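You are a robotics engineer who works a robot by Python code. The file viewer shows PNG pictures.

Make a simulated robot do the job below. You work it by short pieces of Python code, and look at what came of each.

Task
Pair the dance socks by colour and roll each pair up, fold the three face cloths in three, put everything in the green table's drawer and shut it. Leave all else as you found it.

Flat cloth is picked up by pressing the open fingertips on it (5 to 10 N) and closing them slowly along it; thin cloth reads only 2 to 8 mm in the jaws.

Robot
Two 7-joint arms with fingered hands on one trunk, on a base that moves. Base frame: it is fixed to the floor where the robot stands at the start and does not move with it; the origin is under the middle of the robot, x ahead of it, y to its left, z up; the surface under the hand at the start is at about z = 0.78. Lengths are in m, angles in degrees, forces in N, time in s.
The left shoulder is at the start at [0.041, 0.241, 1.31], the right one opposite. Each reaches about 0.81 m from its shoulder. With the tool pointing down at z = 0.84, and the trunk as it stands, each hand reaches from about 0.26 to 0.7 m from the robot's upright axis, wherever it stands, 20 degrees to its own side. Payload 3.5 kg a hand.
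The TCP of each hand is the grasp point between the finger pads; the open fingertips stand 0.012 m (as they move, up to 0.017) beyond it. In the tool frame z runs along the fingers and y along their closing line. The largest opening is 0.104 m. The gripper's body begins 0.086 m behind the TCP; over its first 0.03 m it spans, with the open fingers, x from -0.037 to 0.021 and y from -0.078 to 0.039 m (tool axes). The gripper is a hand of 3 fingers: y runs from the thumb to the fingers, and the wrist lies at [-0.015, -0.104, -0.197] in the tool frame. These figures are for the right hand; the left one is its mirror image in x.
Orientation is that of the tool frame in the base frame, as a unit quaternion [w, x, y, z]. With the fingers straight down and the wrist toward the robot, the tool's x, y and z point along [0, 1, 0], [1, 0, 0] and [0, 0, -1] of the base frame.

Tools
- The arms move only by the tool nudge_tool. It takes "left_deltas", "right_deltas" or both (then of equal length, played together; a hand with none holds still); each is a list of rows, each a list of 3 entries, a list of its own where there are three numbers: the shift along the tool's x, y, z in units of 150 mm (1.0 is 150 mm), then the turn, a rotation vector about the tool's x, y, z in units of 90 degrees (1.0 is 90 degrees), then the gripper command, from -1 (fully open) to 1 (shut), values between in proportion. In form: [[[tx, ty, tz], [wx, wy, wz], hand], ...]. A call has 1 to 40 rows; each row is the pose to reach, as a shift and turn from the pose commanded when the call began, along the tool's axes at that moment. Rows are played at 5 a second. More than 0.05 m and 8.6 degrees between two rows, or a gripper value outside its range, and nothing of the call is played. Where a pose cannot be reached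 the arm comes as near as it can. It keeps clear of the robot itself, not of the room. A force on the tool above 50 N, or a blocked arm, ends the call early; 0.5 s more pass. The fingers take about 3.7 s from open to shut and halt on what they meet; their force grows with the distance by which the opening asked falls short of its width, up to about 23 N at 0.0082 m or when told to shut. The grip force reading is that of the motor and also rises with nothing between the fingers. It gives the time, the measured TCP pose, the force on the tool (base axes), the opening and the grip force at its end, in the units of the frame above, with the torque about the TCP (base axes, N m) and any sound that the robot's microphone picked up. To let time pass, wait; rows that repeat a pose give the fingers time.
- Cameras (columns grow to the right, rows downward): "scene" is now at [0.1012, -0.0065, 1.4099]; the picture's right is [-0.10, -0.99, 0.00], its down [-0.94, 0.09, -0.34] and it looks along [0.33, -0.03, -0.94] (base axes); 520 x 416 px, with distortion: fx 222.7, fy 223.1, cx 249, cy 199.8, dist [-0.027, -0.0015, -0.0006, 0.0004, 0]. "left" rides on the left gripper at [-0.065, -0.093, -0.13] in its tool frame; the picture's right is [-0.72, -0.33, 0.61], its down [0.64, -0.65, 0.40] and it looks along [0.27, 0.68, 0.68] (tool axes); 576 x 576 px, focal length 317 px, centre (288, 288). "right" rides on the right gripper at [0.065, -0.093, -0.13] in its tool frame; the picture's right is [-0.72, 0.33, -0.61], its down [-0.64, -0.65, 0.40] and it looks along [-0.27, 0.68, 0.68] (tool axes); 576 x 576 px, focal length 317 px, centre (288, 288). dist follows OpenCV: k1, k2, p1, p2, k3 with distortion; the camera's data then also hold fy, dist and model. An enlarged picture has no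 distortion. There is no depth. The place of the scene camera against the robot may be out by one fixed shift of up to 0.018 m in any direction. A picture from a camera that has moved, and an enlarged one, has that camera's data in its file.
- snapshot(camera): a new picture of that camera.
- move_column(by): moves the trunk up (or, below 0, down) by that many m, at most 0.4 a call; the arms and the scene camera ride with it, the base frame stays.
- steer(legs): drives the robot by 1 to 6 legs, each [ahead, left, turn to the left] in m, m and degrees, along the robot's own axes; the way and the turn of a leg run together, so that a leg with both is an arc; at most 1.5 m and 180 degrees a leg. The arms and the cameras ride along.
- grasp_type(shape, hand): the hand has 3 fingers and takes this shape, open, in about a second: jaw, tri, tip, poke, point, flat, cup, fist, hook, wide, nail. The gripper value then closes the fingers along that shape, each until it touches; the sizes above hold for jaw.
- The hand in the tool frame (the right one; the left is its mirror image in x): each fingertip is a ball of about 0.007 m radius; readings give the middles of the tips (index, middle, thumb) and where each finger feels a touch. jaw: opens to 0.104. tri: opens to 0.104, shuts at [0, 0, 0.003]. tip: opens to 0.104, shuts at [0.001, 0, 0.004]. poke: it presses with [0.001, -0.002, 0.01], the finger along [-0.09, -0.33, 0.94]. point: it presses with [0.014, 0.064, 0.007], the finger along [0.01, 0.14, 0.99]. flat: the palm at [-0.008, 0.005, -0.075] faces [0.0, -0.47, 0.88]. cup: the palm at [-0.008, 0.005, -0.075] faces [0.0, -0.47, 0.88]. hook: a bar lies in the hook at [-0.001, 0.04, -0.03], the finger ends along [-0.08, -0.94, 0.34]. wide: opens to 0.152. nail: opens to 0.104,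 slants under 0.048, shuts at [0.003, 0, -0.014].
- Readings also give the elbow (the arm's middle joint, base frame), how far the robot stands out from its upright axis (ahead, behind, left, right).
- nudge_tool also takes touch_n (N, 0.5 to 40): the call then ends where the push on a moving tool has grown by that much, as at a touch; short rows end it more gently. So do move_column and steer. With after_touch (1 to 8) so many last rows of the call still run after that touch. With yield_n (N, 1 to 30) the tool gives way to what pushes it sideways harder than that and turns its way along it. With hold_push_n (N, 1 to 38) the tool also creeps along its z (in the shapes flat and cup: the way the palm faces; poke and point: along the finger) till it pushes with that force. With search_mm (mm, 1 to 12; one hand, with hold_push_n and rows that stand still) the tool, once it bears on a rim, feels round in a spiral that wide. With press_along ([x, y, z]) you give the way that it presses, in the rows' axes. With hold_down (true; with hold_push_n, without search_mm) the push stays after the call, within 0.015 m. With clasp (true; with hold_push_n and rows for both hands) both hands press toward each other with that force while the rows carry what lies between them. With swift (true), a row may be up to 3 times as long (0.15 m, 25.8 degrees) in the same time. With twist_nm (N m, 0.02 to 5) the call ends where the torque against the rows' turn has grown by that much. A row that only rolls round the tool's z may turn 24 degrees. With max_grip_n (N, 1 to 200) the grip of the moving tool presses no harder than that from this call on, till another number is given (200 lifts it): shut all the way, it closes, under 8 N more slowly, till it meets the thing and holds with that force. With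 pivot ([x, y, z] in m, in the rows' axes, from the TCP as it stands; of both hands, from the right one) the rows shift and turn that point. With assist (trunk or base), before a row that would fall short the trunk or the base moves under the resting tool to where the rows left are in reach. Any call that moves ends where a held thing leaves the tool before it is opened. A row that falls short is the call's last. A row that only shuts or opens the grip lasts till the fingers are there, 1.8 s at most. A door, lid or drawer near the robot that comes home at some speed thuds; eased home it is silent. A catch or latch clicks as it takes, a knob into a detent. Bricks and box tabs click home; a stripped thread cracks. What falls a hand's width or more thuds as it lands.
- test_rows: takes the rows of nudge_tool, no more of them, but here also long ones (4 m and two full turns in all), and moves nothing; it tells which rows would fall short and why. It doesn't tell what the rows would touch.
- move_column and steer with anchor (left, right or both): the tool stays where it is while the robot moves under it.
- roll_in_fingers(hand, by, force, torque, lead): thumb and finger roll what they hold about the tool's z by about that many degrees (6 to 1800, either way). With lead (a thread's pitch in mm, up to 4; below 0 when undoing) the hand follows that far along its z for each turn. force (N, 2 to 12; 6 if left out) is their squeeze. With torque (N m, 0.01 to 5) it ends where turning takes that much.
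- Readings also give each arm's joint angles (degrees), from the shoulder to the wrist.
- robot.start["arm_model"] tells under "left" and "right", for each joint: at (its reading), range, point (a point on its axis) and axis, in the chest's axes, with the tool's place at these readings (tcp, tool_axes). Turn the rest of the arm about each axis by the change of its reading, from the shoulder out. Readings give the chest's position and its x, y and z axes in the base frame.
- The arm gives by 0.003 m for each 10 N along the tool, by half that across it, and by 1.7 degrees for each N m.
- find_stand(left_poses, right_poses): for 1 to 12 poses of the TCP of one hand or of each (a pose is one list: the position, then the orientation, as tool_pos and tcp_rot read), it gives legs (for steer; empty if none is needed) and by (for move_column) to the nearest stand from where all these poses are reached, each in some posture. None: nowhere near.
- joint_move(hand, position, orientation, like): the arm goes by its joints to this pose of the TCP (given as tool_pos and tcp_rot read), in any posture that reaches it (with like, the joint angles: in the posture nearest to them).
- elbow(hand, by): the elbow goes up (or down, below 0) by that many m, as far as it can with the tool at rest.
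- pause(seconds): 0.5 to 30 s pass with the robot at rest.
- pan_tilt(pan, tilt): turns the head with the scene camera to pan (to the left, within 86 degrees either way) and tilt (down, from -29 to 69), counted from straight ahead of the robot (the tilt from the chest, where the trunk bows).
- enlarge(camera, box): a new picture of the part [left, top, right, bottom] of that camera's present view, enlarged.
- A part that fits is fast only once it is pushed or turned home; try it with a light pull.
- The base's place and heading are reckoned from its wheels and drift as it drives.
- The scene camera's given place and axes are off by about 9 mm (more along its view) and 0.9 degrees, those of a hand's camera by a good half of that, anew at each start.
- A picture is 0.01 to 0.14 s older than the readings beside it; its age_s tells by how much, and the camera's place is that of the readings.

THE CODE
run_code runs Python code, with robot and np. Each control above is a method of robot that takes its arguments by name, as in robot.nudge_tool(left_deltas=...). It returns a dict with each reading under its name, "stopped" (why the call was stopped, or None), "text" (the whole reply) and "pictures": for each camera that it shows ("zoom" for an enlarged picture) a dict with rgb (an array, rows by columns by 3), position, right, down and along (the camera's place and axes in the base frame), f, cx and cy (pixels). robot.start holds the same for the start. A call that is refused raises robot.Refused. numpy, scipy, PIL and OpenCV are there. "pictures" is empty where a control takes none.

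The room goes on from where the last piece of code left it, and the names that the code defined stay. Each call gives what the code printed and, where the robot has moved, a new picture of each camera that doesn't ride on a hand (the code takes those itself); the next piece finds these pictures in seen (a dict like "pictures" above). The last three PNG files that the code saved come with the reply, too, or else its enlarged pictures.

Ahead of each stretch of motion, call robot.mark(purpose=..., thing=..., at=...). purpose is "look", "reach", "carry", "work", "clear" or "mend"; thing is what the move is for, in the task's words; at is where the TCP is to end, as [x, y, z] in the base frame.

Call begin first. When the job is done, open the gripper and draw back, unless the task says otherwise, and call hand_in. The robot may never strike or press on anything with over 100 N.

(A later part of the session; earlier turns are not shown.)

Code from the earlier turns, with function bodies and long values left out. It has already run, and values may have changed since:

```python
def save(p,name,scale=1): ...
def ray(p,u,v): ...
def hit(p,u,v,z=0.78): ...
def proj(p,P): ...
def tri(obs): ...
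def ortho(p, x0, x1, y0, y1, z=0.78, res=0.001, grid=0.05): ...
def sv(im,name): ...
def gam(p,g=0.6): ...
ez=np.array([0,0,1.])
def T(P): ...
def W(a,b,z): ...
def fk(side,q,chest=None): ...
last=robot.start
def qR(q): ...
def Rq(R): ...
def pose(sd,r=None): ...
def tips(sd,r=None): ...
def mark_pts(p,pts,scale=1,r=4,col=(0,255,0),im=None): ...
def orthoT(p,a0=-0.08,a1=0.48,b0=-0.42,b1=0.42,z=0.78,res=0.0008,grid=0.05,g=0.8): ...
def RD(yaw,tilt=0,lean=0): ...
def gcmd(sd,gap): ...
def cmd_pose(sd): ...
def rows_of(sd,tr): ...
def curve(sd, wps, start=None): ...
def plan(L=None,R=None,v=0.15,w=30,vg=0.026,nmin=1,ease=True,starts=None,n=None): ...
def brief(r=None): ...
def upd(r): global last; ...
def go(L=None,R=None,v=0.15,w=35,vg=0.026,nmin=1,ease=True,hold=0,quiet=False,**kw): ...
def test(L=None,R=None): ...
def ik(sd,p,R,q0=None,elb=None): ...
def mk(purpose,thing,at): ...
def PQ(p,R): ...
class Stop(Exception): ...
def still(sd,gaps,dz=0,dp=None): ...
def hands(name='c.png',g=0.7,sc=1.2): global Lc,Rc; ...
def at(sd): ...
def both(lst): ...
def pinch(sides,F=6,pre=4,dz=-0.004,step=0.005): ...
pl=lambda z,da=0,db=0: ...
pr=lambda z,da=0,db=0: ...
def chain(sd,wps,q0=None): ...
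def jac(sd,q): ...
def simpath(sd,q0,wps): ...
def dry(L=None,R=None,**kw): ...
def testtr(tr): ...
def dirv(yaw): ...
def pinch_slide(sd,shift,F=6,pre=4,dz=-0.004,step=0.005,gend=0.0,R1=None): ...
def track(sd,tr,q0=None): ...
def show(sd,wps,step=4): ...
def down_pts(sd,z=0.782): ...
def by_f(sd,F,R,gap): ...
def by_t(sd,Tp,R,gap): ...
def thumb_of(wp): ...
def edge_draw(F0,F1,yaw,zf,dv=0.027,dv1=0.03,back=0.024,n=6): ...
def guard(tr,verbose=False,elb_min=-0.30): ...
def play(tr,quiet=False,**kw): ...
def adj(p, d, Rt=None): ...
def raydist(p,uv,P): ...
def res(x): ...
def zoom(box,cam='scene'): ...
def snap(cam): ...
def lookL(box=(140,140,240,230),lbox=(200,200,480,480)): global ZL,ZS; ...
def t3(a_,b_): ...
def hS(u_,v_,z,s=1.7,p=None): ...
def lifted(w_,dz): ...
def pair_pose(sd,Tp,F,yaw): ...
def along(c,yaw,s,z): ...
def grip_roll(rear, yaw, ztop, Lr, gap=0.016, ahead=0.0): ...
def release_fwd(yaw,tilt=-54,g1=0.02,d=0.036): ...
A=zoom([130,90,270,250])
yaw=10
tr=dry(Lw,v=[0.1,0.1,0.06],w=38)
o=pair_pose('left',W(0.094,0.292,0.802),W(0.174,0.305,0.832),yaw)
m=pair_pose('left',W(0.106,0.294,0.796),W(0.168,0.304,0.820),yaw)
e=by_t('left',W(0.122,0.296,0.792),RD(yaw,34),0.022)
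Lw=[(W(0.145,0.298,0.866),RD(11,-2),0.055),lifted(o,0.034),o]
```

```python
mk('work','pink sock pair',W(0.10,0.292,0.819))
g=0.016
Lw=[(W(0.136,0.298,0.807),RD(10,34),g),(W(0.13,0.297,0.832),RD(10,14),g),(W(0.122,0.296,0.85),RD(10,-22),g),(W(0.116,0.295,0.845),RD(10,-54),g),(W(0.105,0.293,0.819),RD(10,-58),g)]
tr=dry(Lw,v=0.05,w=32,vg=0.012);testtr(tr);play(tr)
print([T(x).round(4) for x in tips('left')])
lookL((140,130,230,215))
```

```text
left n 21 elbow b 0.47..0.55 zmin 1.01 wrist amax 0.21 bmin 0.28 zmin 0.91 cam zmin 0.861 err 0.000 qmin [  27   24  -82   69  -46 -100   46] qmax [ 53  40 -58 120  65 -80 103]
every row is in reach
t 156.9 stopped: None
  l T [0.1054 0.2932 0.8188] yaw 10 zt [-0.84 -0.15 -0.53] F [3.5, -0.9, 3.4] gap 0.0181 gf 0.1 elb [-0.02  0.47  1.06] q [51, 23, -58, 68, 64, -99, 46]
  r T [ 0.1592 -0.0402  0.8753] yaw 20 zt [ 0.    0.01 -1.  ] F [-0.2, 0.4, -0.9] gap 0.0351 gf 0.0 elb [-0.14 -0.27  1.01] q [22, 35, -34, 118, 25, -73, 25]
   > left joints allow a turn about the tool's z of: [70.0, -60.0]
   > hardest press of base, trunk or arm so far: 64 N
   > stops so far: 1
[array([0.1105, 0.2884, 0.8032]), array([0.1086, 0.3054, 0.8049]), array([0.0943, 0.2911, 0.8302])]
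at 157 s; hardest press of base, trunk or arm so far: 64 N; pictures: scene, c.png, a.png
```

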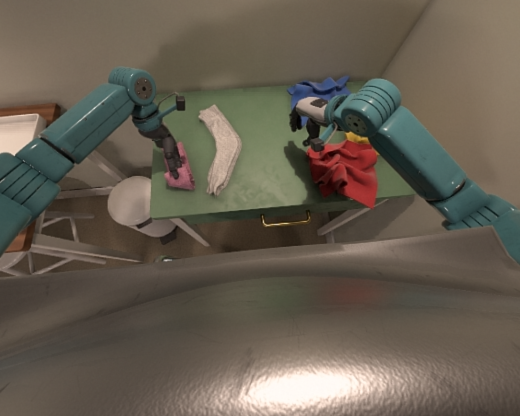

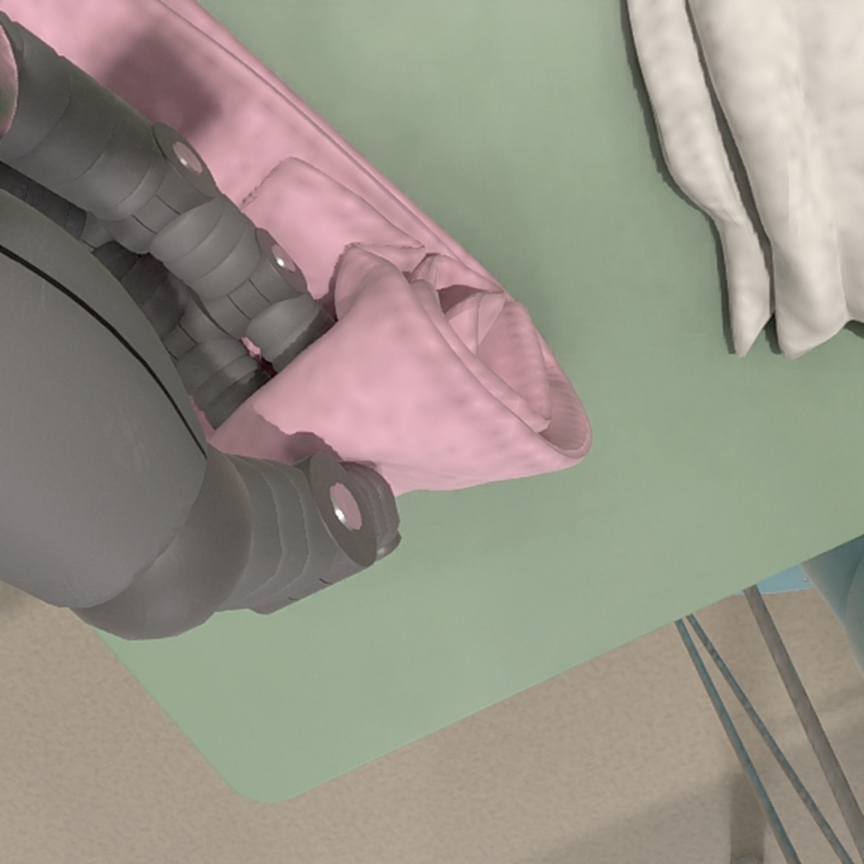

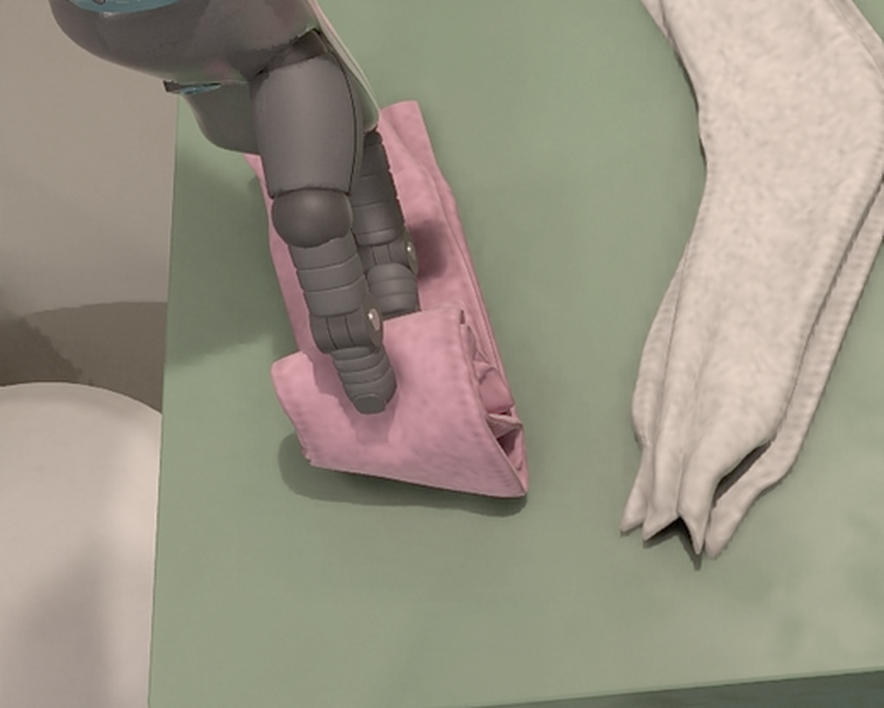

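```python
mk('mend','pink sock pair',W(0.142,0.30,0.82))
g=0.013
Lw=[(W(0.107,0.293,0.843),RD(11,-56),g),(W(0.114,0.294,0.838),RD(12,-57),g),(W(0.128,0.297,0.826),RD(13,-58),g),(W(0.146,0.301,0.821),RD(14,-58),g)]
tr=dry(Lw,v=0.045,w=32,vg=0.02);testtr(tr);play(tr)
lookL((140,120,230,205))
```

```text
left n 9 elbow b 0.45..0.48 zmin 1.06 wrist amax 0.25 bmin 0.33 zmin 1.01 cam zmin 0.969 err 0.000 qmin [  51   19  -58   54   64 -101   41] qmax [ 56  26 -57  75  65 -97  50]
every row is in reach
t 159.2 stopped: None
  l T [0.1465 0.3011 0.8217] yaw 14 zt [-0.82 -0.2  -0.53] F [3.0, -0.2, 2.3] gap 0.0113 gf 0.7 elb [-0.    0.45  1.08] q [57, 19, -58, 54, 65, -96, 41]
  r T [ 0.1592 -0.0401  0.8753] yaw 20 zt [ 0.    0.01 -1.  ] F [-0.4, 0.3, -0.3] gap 0.0351 gf 0.0 elb [-0.14 -0.27  1.01] q [22, 35, -34, 118, 25, -73, 25]
   > left joints allow a turn about the tool's z of: [60.0, -40.0]
   > hardest press of base, trunk or arm so far: 64 N
   > stops so far: 1
at 159 s; hardest press of base, trunk or arm so far: 64 N; pictures: scene, c.png, a.png
```

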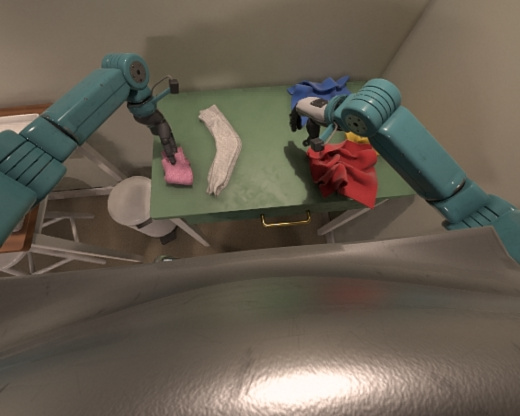

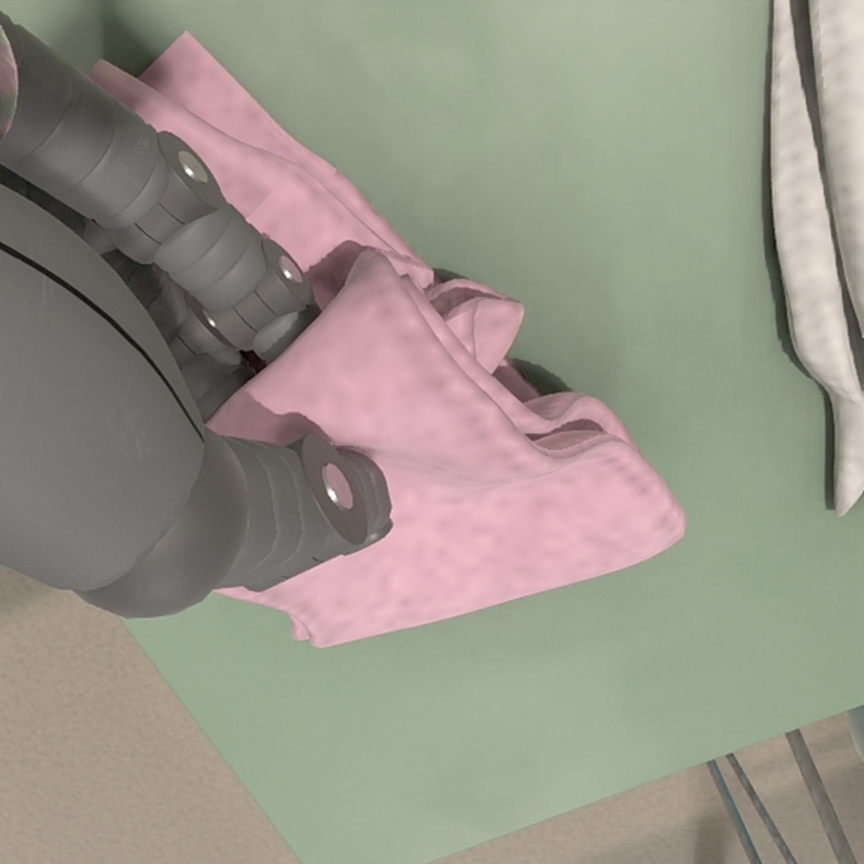

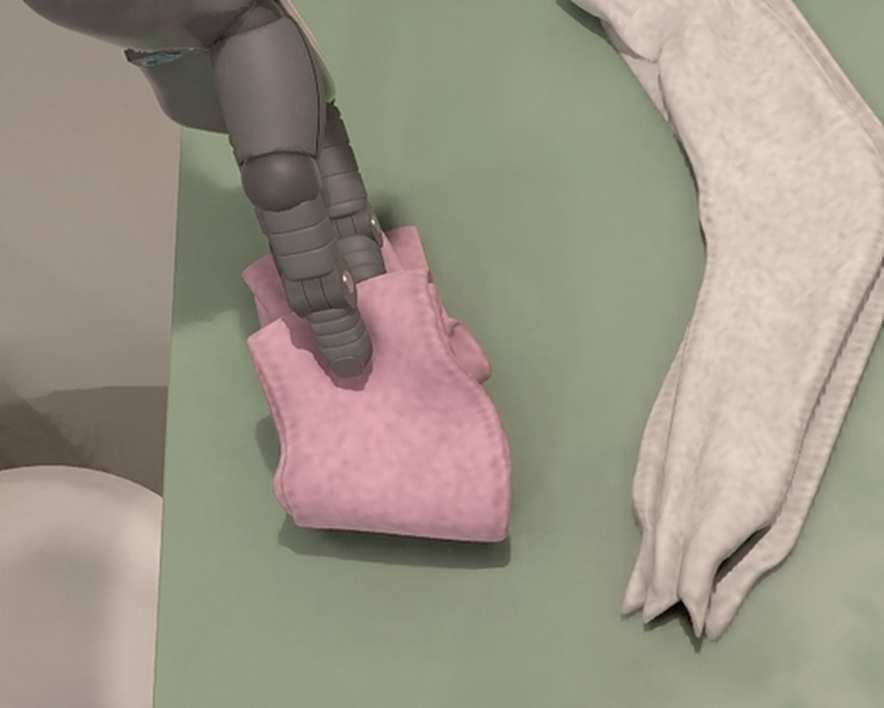

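```python
p0=pose('left')[0];uu=dirv(14)
Lw=[(p0+ez*0.005,RD(14,-54),0.026),(p0+uu*0.024+ez*0.010,RD(14,-42),0.03),(p0+uu*0.026+ez*0.042,RD(13,-24),0.04)]
tr=dry(Lw,v=0.05,w=32,vg=0.022);testtr(tr);play(tr)
lookL((140,120,230,205),(200,200,520,520))
A=zoom([130,90,270,250]);sv(orthoT(A,-0.04,0.30,0.12,0.40,z=0.8,res=0.0004),'o.png')
```

```text
left n 10 elbow b 0.45..0.52 zmin 1.07 wrist amax 0.25 bmin 0.32 zmin 1.02 cam zmin 0.971 err 0.000 qmin [ 52  20 -61  56  44 -96  42] qmax [ 56  34 -58  97  65 -89  64]
every row is in reach
t 162.2 stopped: None
  l T [0.1724 0.3079 0.8646] yaw 13 zt [-0.39 -0.1  -0.91] F [1.4, -0.2, 0.7] gap 0.0386 gf 0.1 elb [-0.04  0.52  1.08] q [52, 34, -60, 97, 44, -90, 64]
  r T [ 0.1592 -0.0402  0.8753] yaw 20 zt [ 0.    0.01 -1.  ] F [-0.1, 0.4, -0.4] gap 0.0351 gf 0.0 elb [-0.14 -0.27  1.01] q [22, 35, -34, 118, 25, -73, 25]
   > left joints allow a turn about the tool's z of: [120.0, -100.0]
   > hardest press of base, trunk or arm so far: 64 N
   > stops so far: 1
at 162 s; hardest press of base, trunk or arm so far: 64 N; pictures: scene, c.png, a.png, o.png
```

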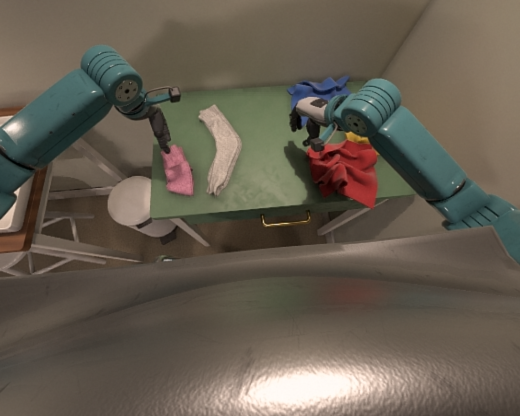

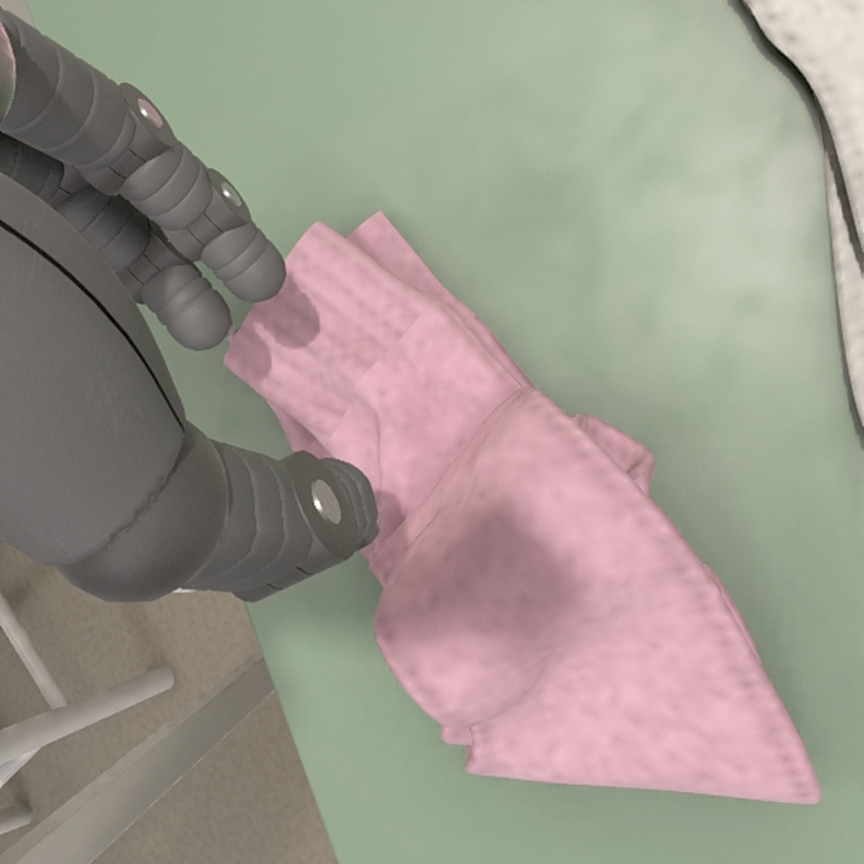

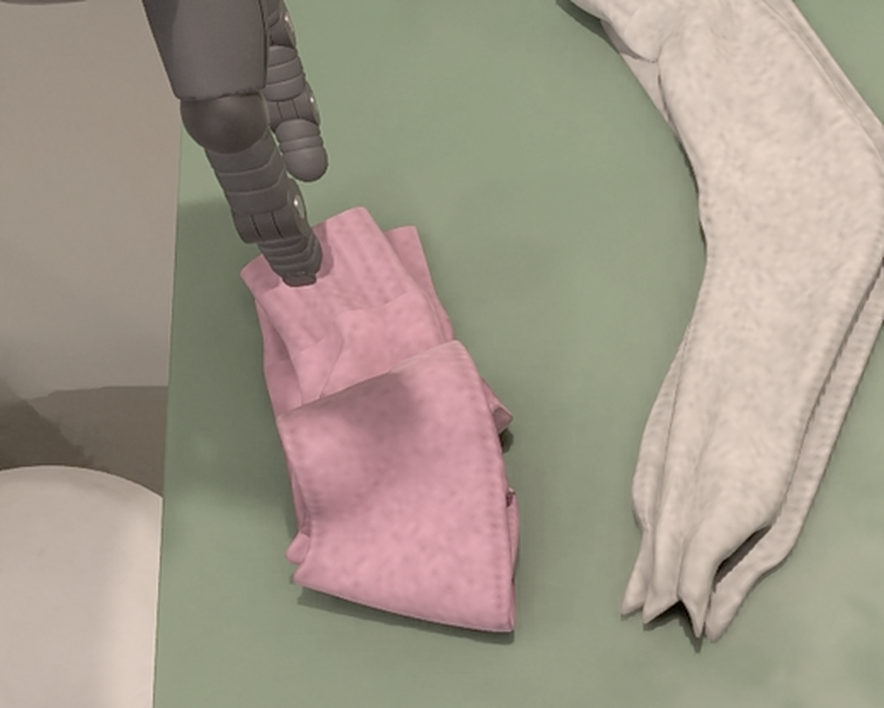

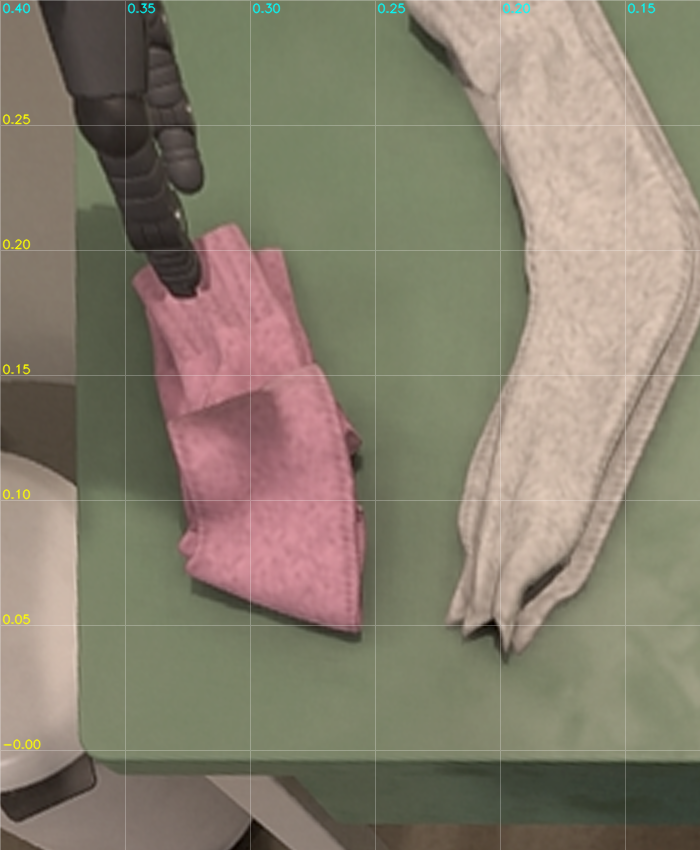

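```python
t3((818,802),(513,631));t3((468,770),(295,578));t3((530,388),(457,341));t3((380,630),(280,415))
o,m,e=grip_roll((0.060,0.290),6,0.822,0.075,gap=0.02,ahead=0.02)
for w_ in(o,m,e): print(T(w_[0]).round(3),round(w_[2],3),np.degrees(np.arcsin(w_[1][2,1])).round())
mk('reach','pink sock pair',e[0])
Lw=[(W(0.125,0.30,0.87),RD(9,2),0.065),lifted(o,0.04),o]
tr=dry(Lw,v=[0.1,0.1,0.06],w=38);testtr(tr);play(tr,quiet=True)
go(L=[m,e],v=0.03,vg=0.02,hold=1,max_grip_n=8)
print([T(x).round(4) for x in tips('left')])
lookL((140,130,230,215))
```

```text
[0.0495 0.2564 0.7944] [0.0008 0.0008]
[0.0727 0.3249 0.7988] [0.0008 0.0008]
[0.1493 0.2707 0.8075] [0.0006 0.0006]
[0.1143 0.3196 0.8308] [0.0007 0.0007]
[0.087 0.293 0.815] 0.083 26.0
[0.089 0.293 0.81 ] 0.058 28.0
[0.1   0.294 0.804] 0.02 40.0
left n 13 elbow b 0.53..0.56 zmin 1.02 wrist amax 0.14 bmin 0.29 zmin 0.95 cam zmin 0.890 err 0.000 qmin [ 26  35 -85 101 -40 -89  66] qmax [ 51  44 -60 129  41 -82  98]
every row is in reach
t 169.4 stopped: None
  l T [0.0994 0.2944 0.8044] yaw 6 zt [ 0.64  0.07 -0.77] F [-0.6, 1.4, 0.7] gap 0.0193 gf 3.4 elb [-0.16  0.54  1.01] q [24, 38, -89, 107, -58, -83, 109]
  r T [ 0.1592 -0.0402  0.8753] yaw 20 zt [ 0.    0.01 -1.  ] F [-0.2, 0.4, -0.5] gap 0.0351 gf 0.0 elb [-0.14 -0.27  1.01] q [22, 35, -34, 118, 25, -73, 25]
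   > left joints allow a turn about the tool's z of: [310.0, -130.0]
   > hardest press of base, trunk or arm so far: 64 N
   > stops so far: 1
[array([0.1136, 0.2896, 0.8115]), array([0.1112, 0.3068, 0.8118]), array([0.0906, 0.2922, 0.7948])]
at 169 s; hardest press of base, trunk or arm so far: 64 N; pictures: scene, c.png, a.png
```

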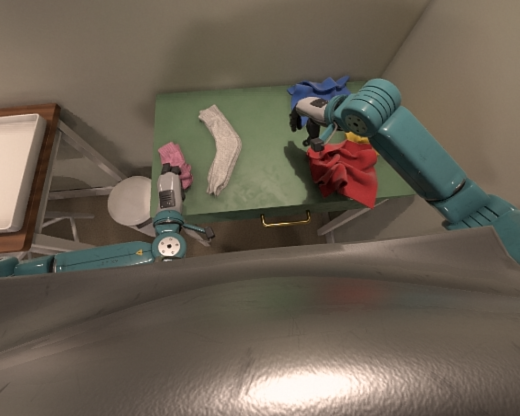

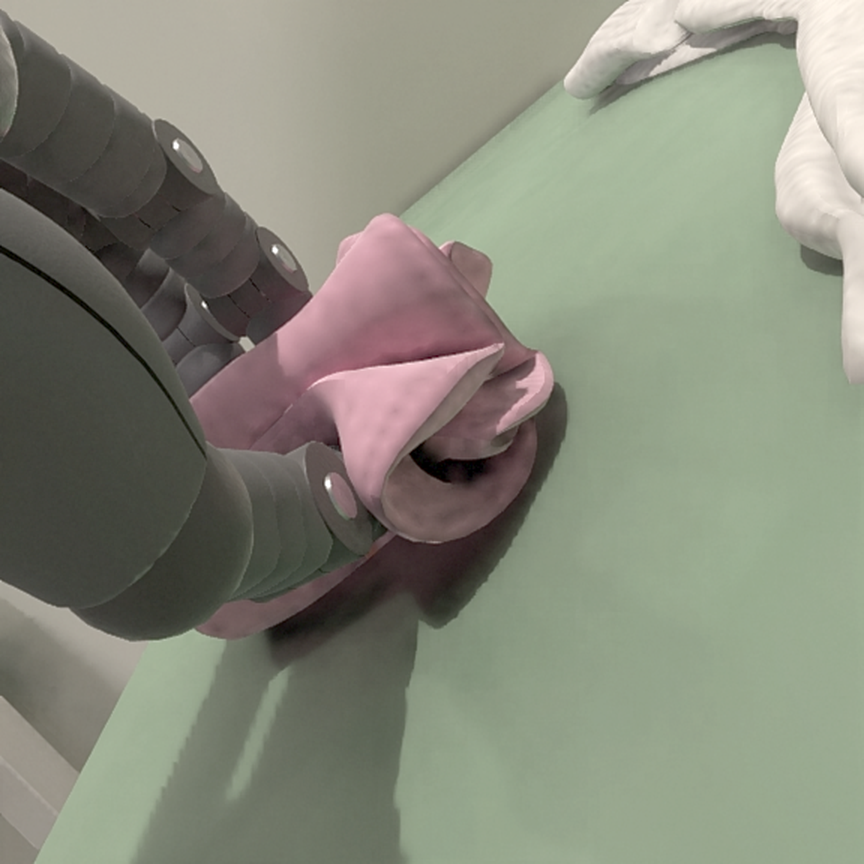

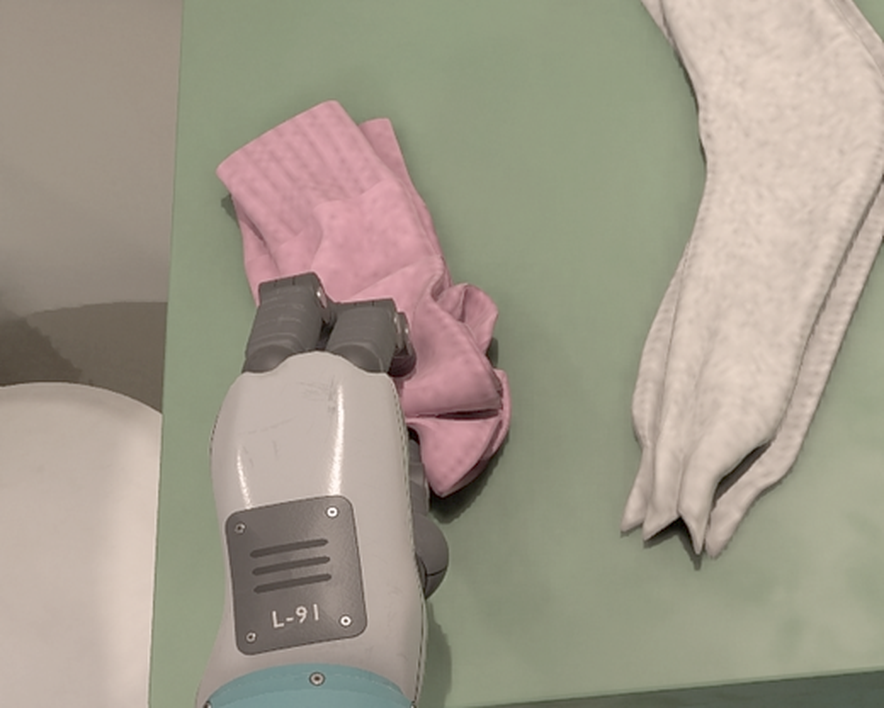

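```python
mk('work','pink sock pair',W(0.16,0.31,0.82))
g=0.014
Lw=[(W(0.10,0.294,0.805),RD(6,40),g),(W(0.102,0.293,0.828),RD(8,16),g),(W(0.11,0.293,0.843),RD(14,-22),g),(W(0.128,0.299,0.84),RD(20,-54),g),(W(0.162,0.311,0.821),RD(22,-58),g)]
tr=dry(Lw,v=0.05,w=32,vg=0.012);testtr(tr);play(tr)
print([T(x).round(4) for x in tips('left')])
lookL((140,120,230,205))
```

```text
left n 23 elbow b 0.45..0.55 zmin 1.01 wrist amax 0.26 bmin 0.29 zmin 0.89 cam zmin 0.844 err 0.000 qmin [ 24  19 -89  49 -58 -98  44] qmax [ 57  42 -56 123  66 -82 109]
every row is in reach
t 175.1 stopped: None
  l T [0.1622 0.3107 0.8209] yaw 22 zt [-0.79 -0.32 -0.53] F [3.3, -1.0, 2.4] gap 0.0101 gf 0.5 elb [0.   0.45 1.08] q [57, 19, -56, 50, 66, -95, 44]
  r T [ 0.1592 -0.0401  0.8753] yaw 20 zt [ 0.    0.01 -1.  ] F [-0.4, 0.4, -0.5] gap 0.0351 gf 0.0 elb [-0.14 -0.27  1.01] q [22, 35, -34, 118, 25, -73, 25]
   > left joints allow a turn about the tool's z of: [60.0, -30.0]
   > hardest press of base, trunk or arm so far: 64 N
   > stops so far: 1
[array([0.1665, 0.3068, 0.8092]), array([0.161 , 0.3217, 0.8086]), array([0.1511, 0.3061, 0.8319])]
at 175 s; hardest press of base, trunk or arm so far: 64 N; pictures: scene, c.png, a.png
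```

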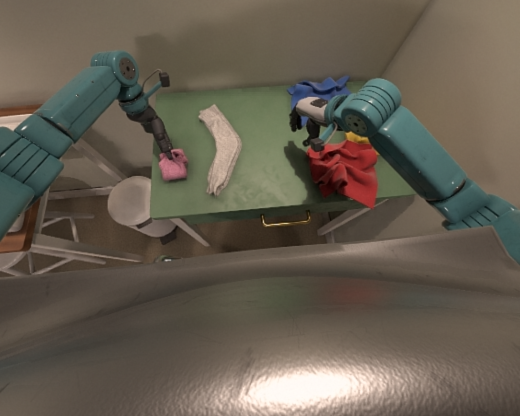

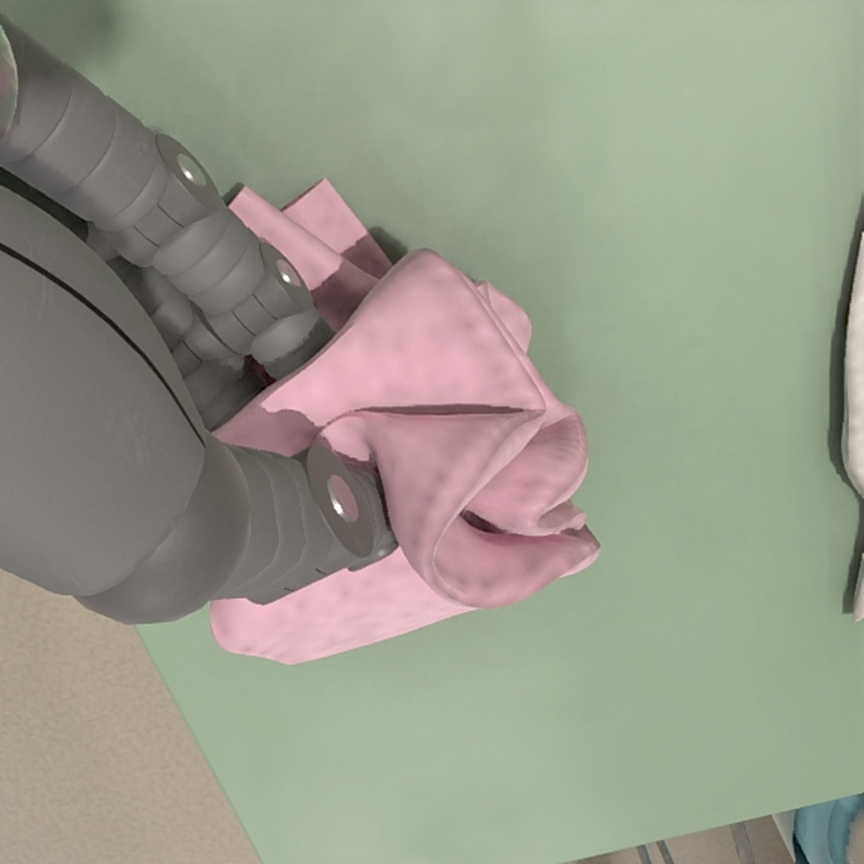

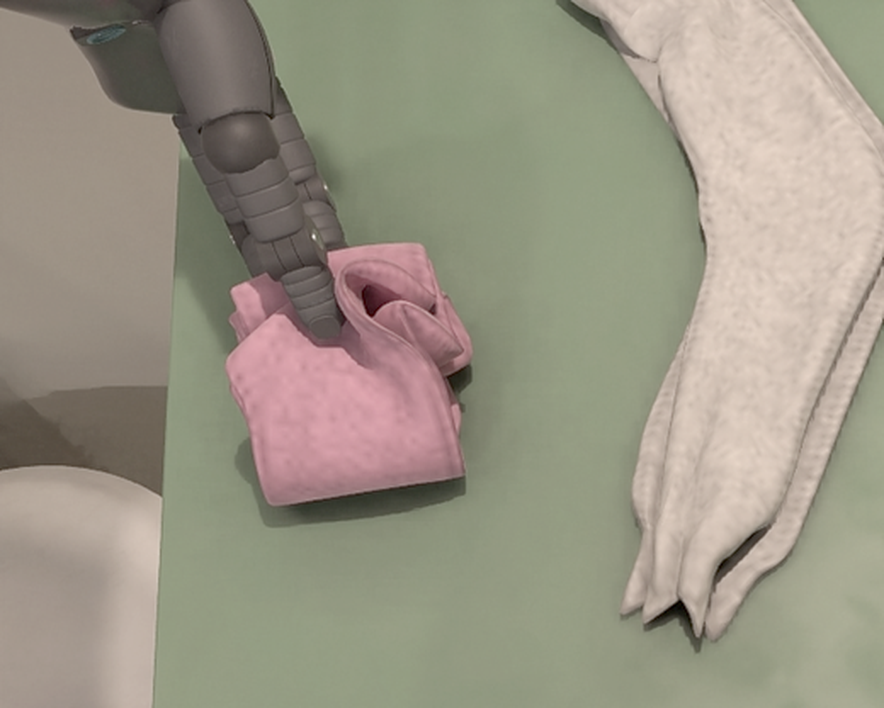

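```python
mk('clear','pink sock pair',W(0.2,0.33,0.86))
p0=pose('left')[0];uu=dirv(14)
Lw=[(p0+ez*0.002+uu*0.006,RD(20,-54),0.019),(p0+uu*0.04-ez*0.002,RD(16,-44),0.02),(p0+uu*0.05+ez*0.04,RD(10,-22),0.035)]
tr=dry(Lw,v=0.05,w=32,vg=0.02);testtr(tr);play(tr)
lookL((140,120,230,205),(200,200,520,520))
A=zoom([130,90,270,250]);sv(orthoT(A,-0.04,0.30,0.12,0.40,z=0.8,res=0.0004),'o.png')
```

```text
left n 10 elbow b 0.45..0.52 zmin 1.08 wrist amax 0.26 bmin 0.33 zmin 1.02 cam zmin 0.971 err 0.000 qmin [ 55  20 -61  52  45 -95  43] qmax [ 59  33 -57  88  65 -84  56]
every row is in reach
t 177.9 stopped: None
  l T [0.2116 0.3227 0.8617] yaw 10 zt [-0.37 -0.07 -0.93] F [1.5, -0.3, 0.9] gap 0.0361 gf 0.1 elb [-0.03  0.52  1.09] q [56, 33, -62, 88, 45, -84, 56]
  r T [ 0.1592 -0.0402  0.8753] yaw 20 zt [ 0.    0.01 -1.  ] F [-0.3, 0.2, -0.6] gap 0.0351 gf 0.0 elb [-0.14 -0.27  1.01] q [22, 36, -34, 118, 25, -73, 25]
   > left joints allow a turn about the tool's z of: [90.0, -80.0]
   > hardest press of base, trunk or arm so far: 64 N
   > stops so far: 1
at 179 s; hardest press of base, trunk or arm so far: 64 N; pictures: scene, c.png, a.png, o.png
```

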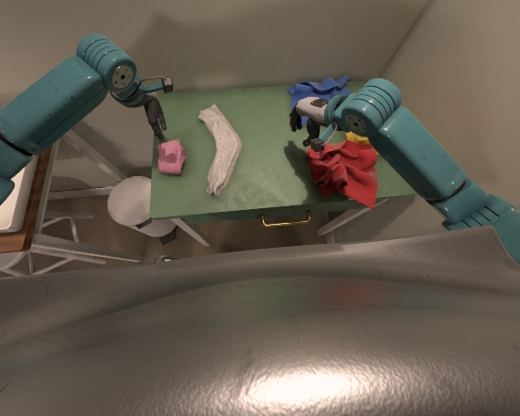

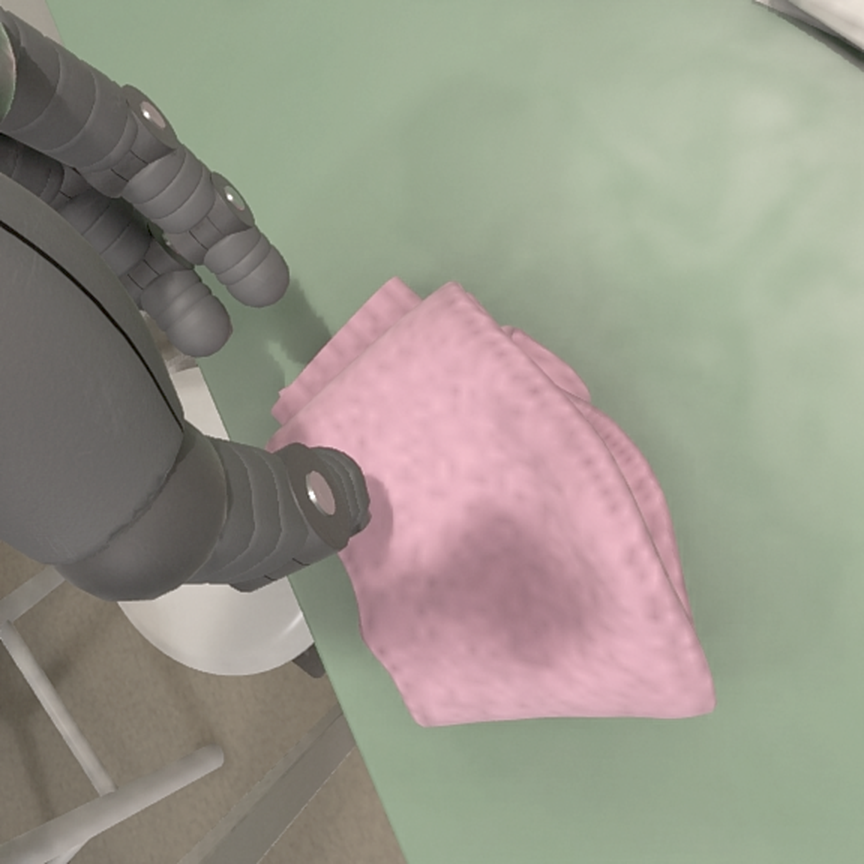

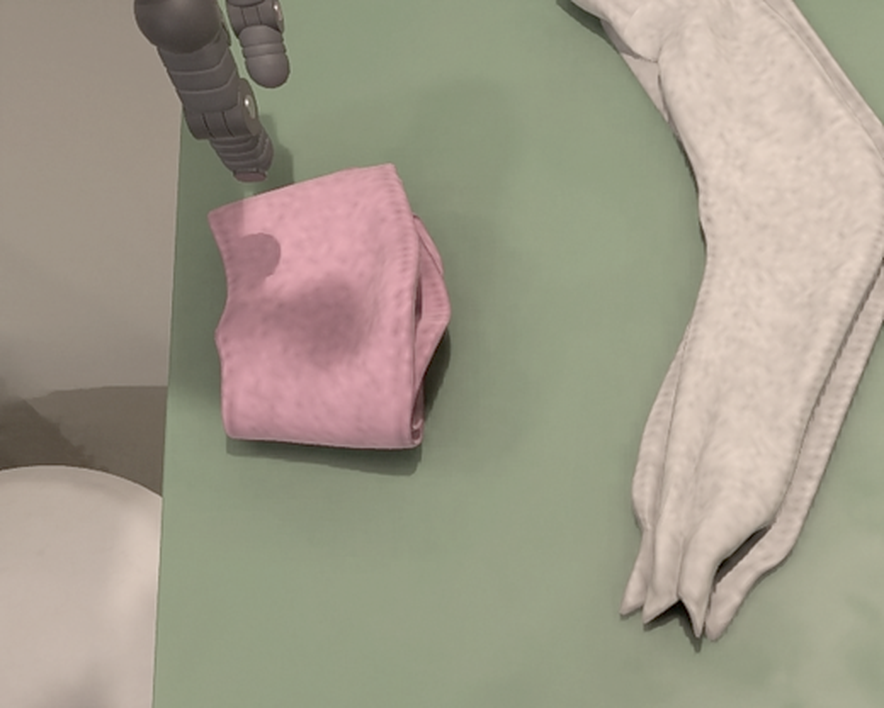

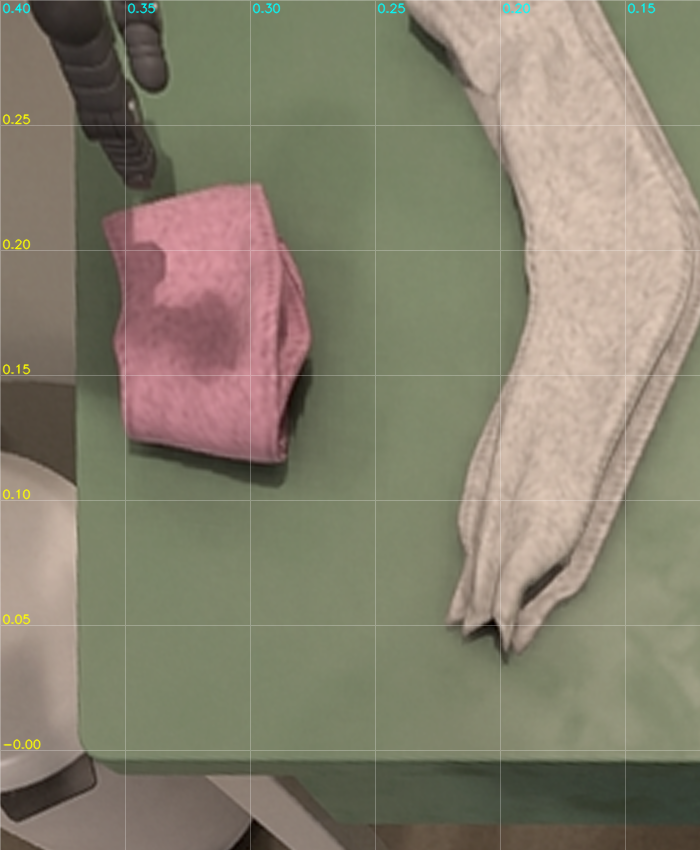

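```python
t3((714,710),(420,445));t3((425,724),(229,436));t3((455,283),(391,165))
def edge_draw2(F0,F1,yaw0,yaw1,zf,dvs,backs):
    out=[];F0=np.array(F0);F1=np.array(F1);n=len(dvs)-1
    for i in range(n+1):
        f=i/n;F=F0+(F1-F0)*f;yaw=yaw0+(yaw1-yaw0)*f;c=np.cos(np.radians(yaw))
        h=(F[0]-F1[0]+backs[i])/c;d=dvs[i]
        out.append(by_f('left',W(F[0],F[1],zf),RD(yaw,np.degrees(np.arctan2(d,h))),np.hypot(h,d)-0.0153))
    return out
DV=[0.016,0.026,0.034,0.04,0.042,0.04,0.038];BK=[0.019,0.021,0.024,0.026,0.028,0.028,0.027]
dr=edge_draw2((0.090,0.195),(0.001,0.228),-20,-24,0.7895,DV,BK)
for w_ in dr: print(T(w_[0]).round(3),round(w_[2],3),T(thumb_of(w_)).round(3))
Lw=[(W(0.13,0.26,0.87),RD(-8,-4),0.07),lifted(dr[0],0.05),lifted(dr[0],0.006)]
tr=dry(Lw,v=[0.15,0.15,0.06],vg=0.03);testtr(tr)
r=test(L=Lw+dr)
```

```text
[0.1149 0.2854 0.802 ] [0.0005 0.0005]
[0.128  0.3498 0.7953] [0.0003 0.0003]
[0.2166 0.2905 0.8131] [0.0014 0.0014]
[0.035 0.213 0.785] 0.101 [-0.019  0.232  0.774]
[0.026 0.217 0.78 ] 0.09 [-0.021  0.235  0.764]
[0.017 0.221 0.776] 0.08 [-0.024  0.237  0.756]
[0.008 0.224 0.773] 0.071 [-0.026  0.238  0.75 ]
[-0.001  0.228  0.772] 0.06 [-0.028  0.239  0.748]
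[-0.008  0.231  0.773] 0.046 [-0.028  0.239  0.75 ]
[-0.016  0.233  0.773] 0.033 [-0.028  0.239  0.752]
left n 16 elbow b 0.52..0.55 zmin 1.02 wrist amax 0.18 bmin 0.27 zmin 0.97 cam zmin 0.907 err 0.000 qmin [ 30  34 -85  91 -15 -84  57] qmax [ 55  41 -62 131  44 -67  73]
every row is in reach
every row is in reach
left fingertips at the last pose, as now bent (base frame): [[0.324, 0.155, 0.79], [0.333, 0.169, 0.79], [0.301, 0.178, 0.752]]
at 179 s; hardest press of base, trunk or arm so far: 64 N; pictures: scene
```

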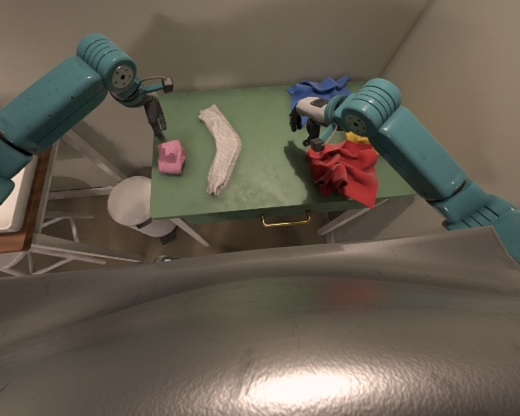

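```python
dr=edge_draw2((0.090,0.192),(0.001,0.226),-20,-24,0.7895,DV,BK)
mk('reach','white sock pair',dr[0][0])
Lw=[(W(0.13,0.26,0.87),RD(-8,-4),0.07),lifted(dr[0],0.05),lifted(dr[0],0.008)]
go(L=Lw,v=[0.15,0.15,0.06],vg=0.03,quiet=True)
r=go(L=[lifted(dr[0],-0.004)],v=0.012,ease=False,touch_n=4)
print([T(x).round(4) for x in tips('left')])
zf=tips('left')[:2,2].mean()-0.001;print(zf)
assert 0.787<zf<0.792
dr=edge_draw2((0.090,0.192),(0.001,0.226),-20,-24,zf,DV,BK)
mk('work','white sock pair',dr[-1][0])
go(L=dr[1:5],v=0.04,w=20,vg=0.022)
print([T(x).round(4) for x in tips('left')])
lookL((170,160,260,245))
```

```text
t 184.4 stopped: stopped in row 5 (left hand): the force on the tool changed by as much as was asked; the commanded pose now lies on the row's line, as far along as the tool got
  l T [0.0361 0.2097 0.7857] yaw -20 zt [ 0.14 -0.05 -0.99] F [0.3, 0.7, 2.0] gap 0.0974 gf 0.0 elb [-0.13  0.54  1.02] q [30, 39, -85, 120, -16, -66, 74]
  r T [ 0.1592 -0.0402  0.8753] yaw 20 zt [ 0.    0.01 -1.  ] F [0.1, 0.6, 0.1] gap 0.0351 gf 0.1 elb [-0.14 -0.27  1.01] q [22, 35, -34, 118, 25, -73, 25]
   > left joints allow a turn about the tool's z of: [80.0, -90.0]
   > hardest press of base, trunk or arm so far: 64 N
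   > stops so far: 1
   > stopped in row 5 (left hand): the force on the tool changed by as much as was asked; the commanded pose now lies on the row's line, as far along as the tool got
[array([0.087 , 0.1845, 0.7908]), array([0.0943, 0.2002, 0.7905]), array([-0.0181,  0.2295,  0.7749])]
0.7896376728660229
t 187.1 stopped: None
  l T [-0.0013  0.2258  0.7725] yaw -22 zt [ 0.51 -0.21 -0.83] F [1.7, 1.1, 1.7] gap 0.0611 gf 0.0 elb [-0.21  0.56  1.01] q [13, 43, -88, 110, -71, -58, 105]
  r T [ 0.1592 -0.0402  0.8753] yaw 20 zt [ 0.    0.01 -1.  ] F [-0.1, 0.6, 0.0] gap 0.0351 gf 0.1 elb [-0.14 -0.27  1.01] q [22, 35, -34, 118, 25, -73, 25]
   > left joints allow a turn about the tool's z of: [110.0, -130.0]
   > hardest press of base, trunk or arm so far: 64 N
   > stops so far: 1
[array([0.0286, 0.2074, 0.7914]), array([0.035 , 0.2239, 0.7907]), array([-0.0282,  0.2369,  0.7499])]
at 187 s; hardest press of base, trunk or arm so far: 64 N; pictures: scene, c.png, a.png
```

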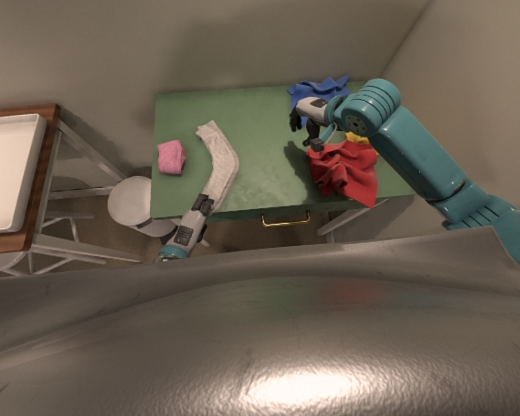

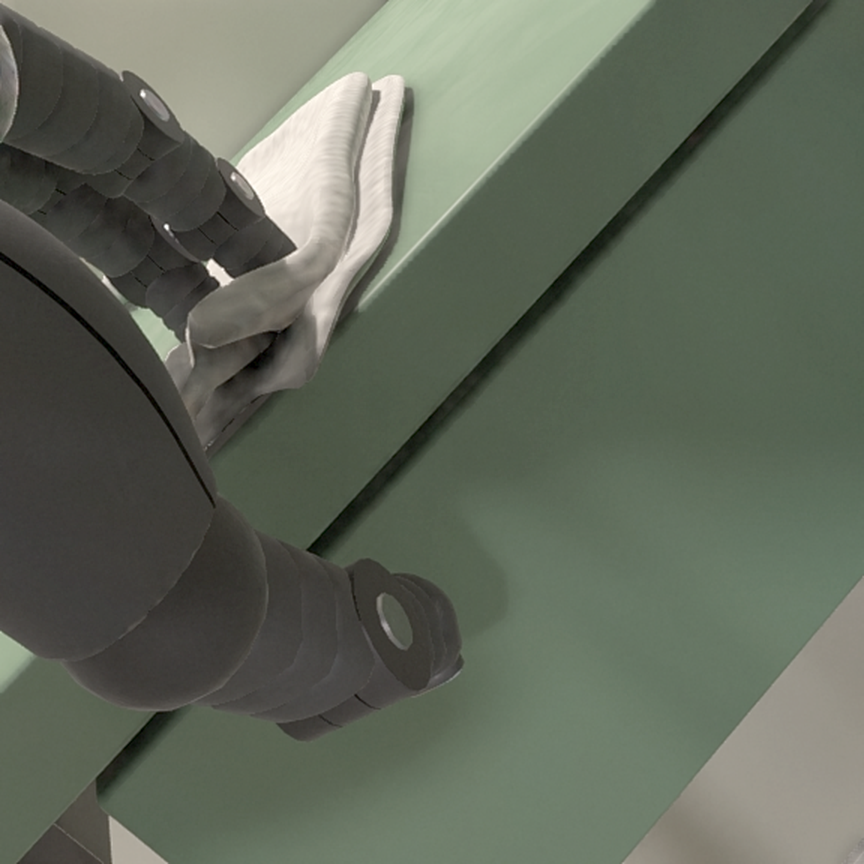

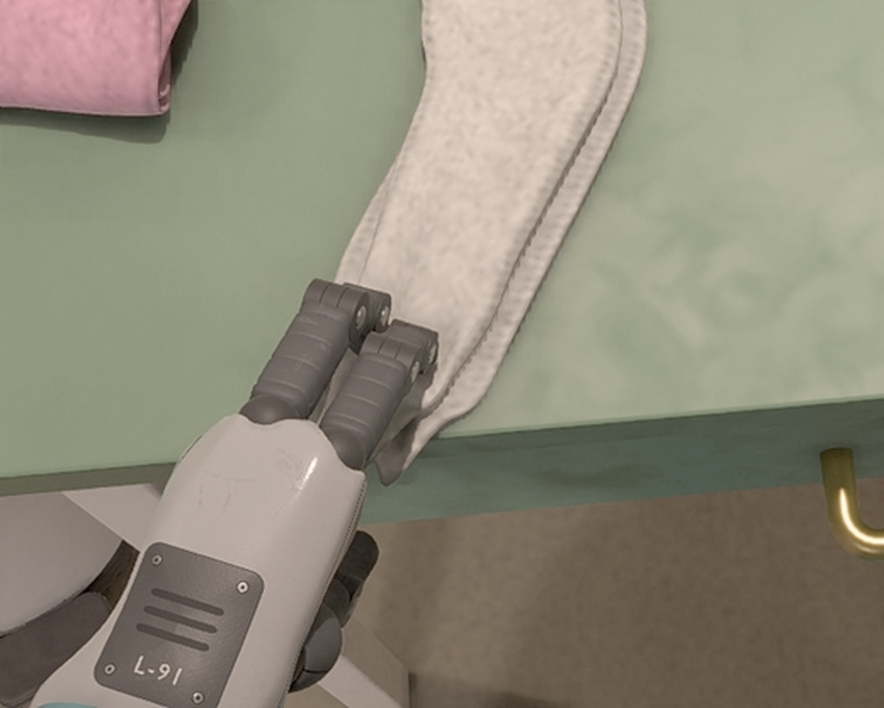

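```python
R_=dr[-1][1]
wp=by_f('left',W(-0.003,0.2275,zf+0.001),R_,0.002)
go(L=dr[5:]+[(wp[0],R_,0.0)],v=0.04,w=20,vg=0.02,hold=2,max_grip_n=200)
print(last['left_fingertips'])
lookL((170,160,260,245))
```

```text
t 192.2 stopped: None
  l T [-0.0112  0.2301  0.7863] yaw -24 zt [ 0.72 -0.32 -0.62] F [1.3, 1.4, -0.9] gap 0.0059 gf 23.2 elb [-0.22  0.55  1.  ] q [11, 41, -91, 97, -99, -68, 126]
  r T [ 0.1592 -0.0402  0.8753] yaw 20 zt [ 0.    0.01 -1.  ] F [0.1, 0.8, 0.3] gap 0.0351 gf 0.1 elb [-0.14 -0.27  1.01] q [22, 35, -34, 118, 25, -73, 25]
   > left_mean force: [1.52, 1.23, -0.94]
   > right_mean force: [0.08, 0.76, 0.13]
   > left joints allow a turn about the tool's z of: [80.0, -60.0]
   > hardest press of base, trunk or arm so far: 64 N
   > stops so far: 1
[[-0.0049, 0.0112, 0.0036], [0.0108, 0.0079, 0.003], [-0.0009, -0.0042, 0.0007]]
at 192 s; hardest press of base, trunk or arm so far: 64 N; pictures: scene, c.png, a.png
```

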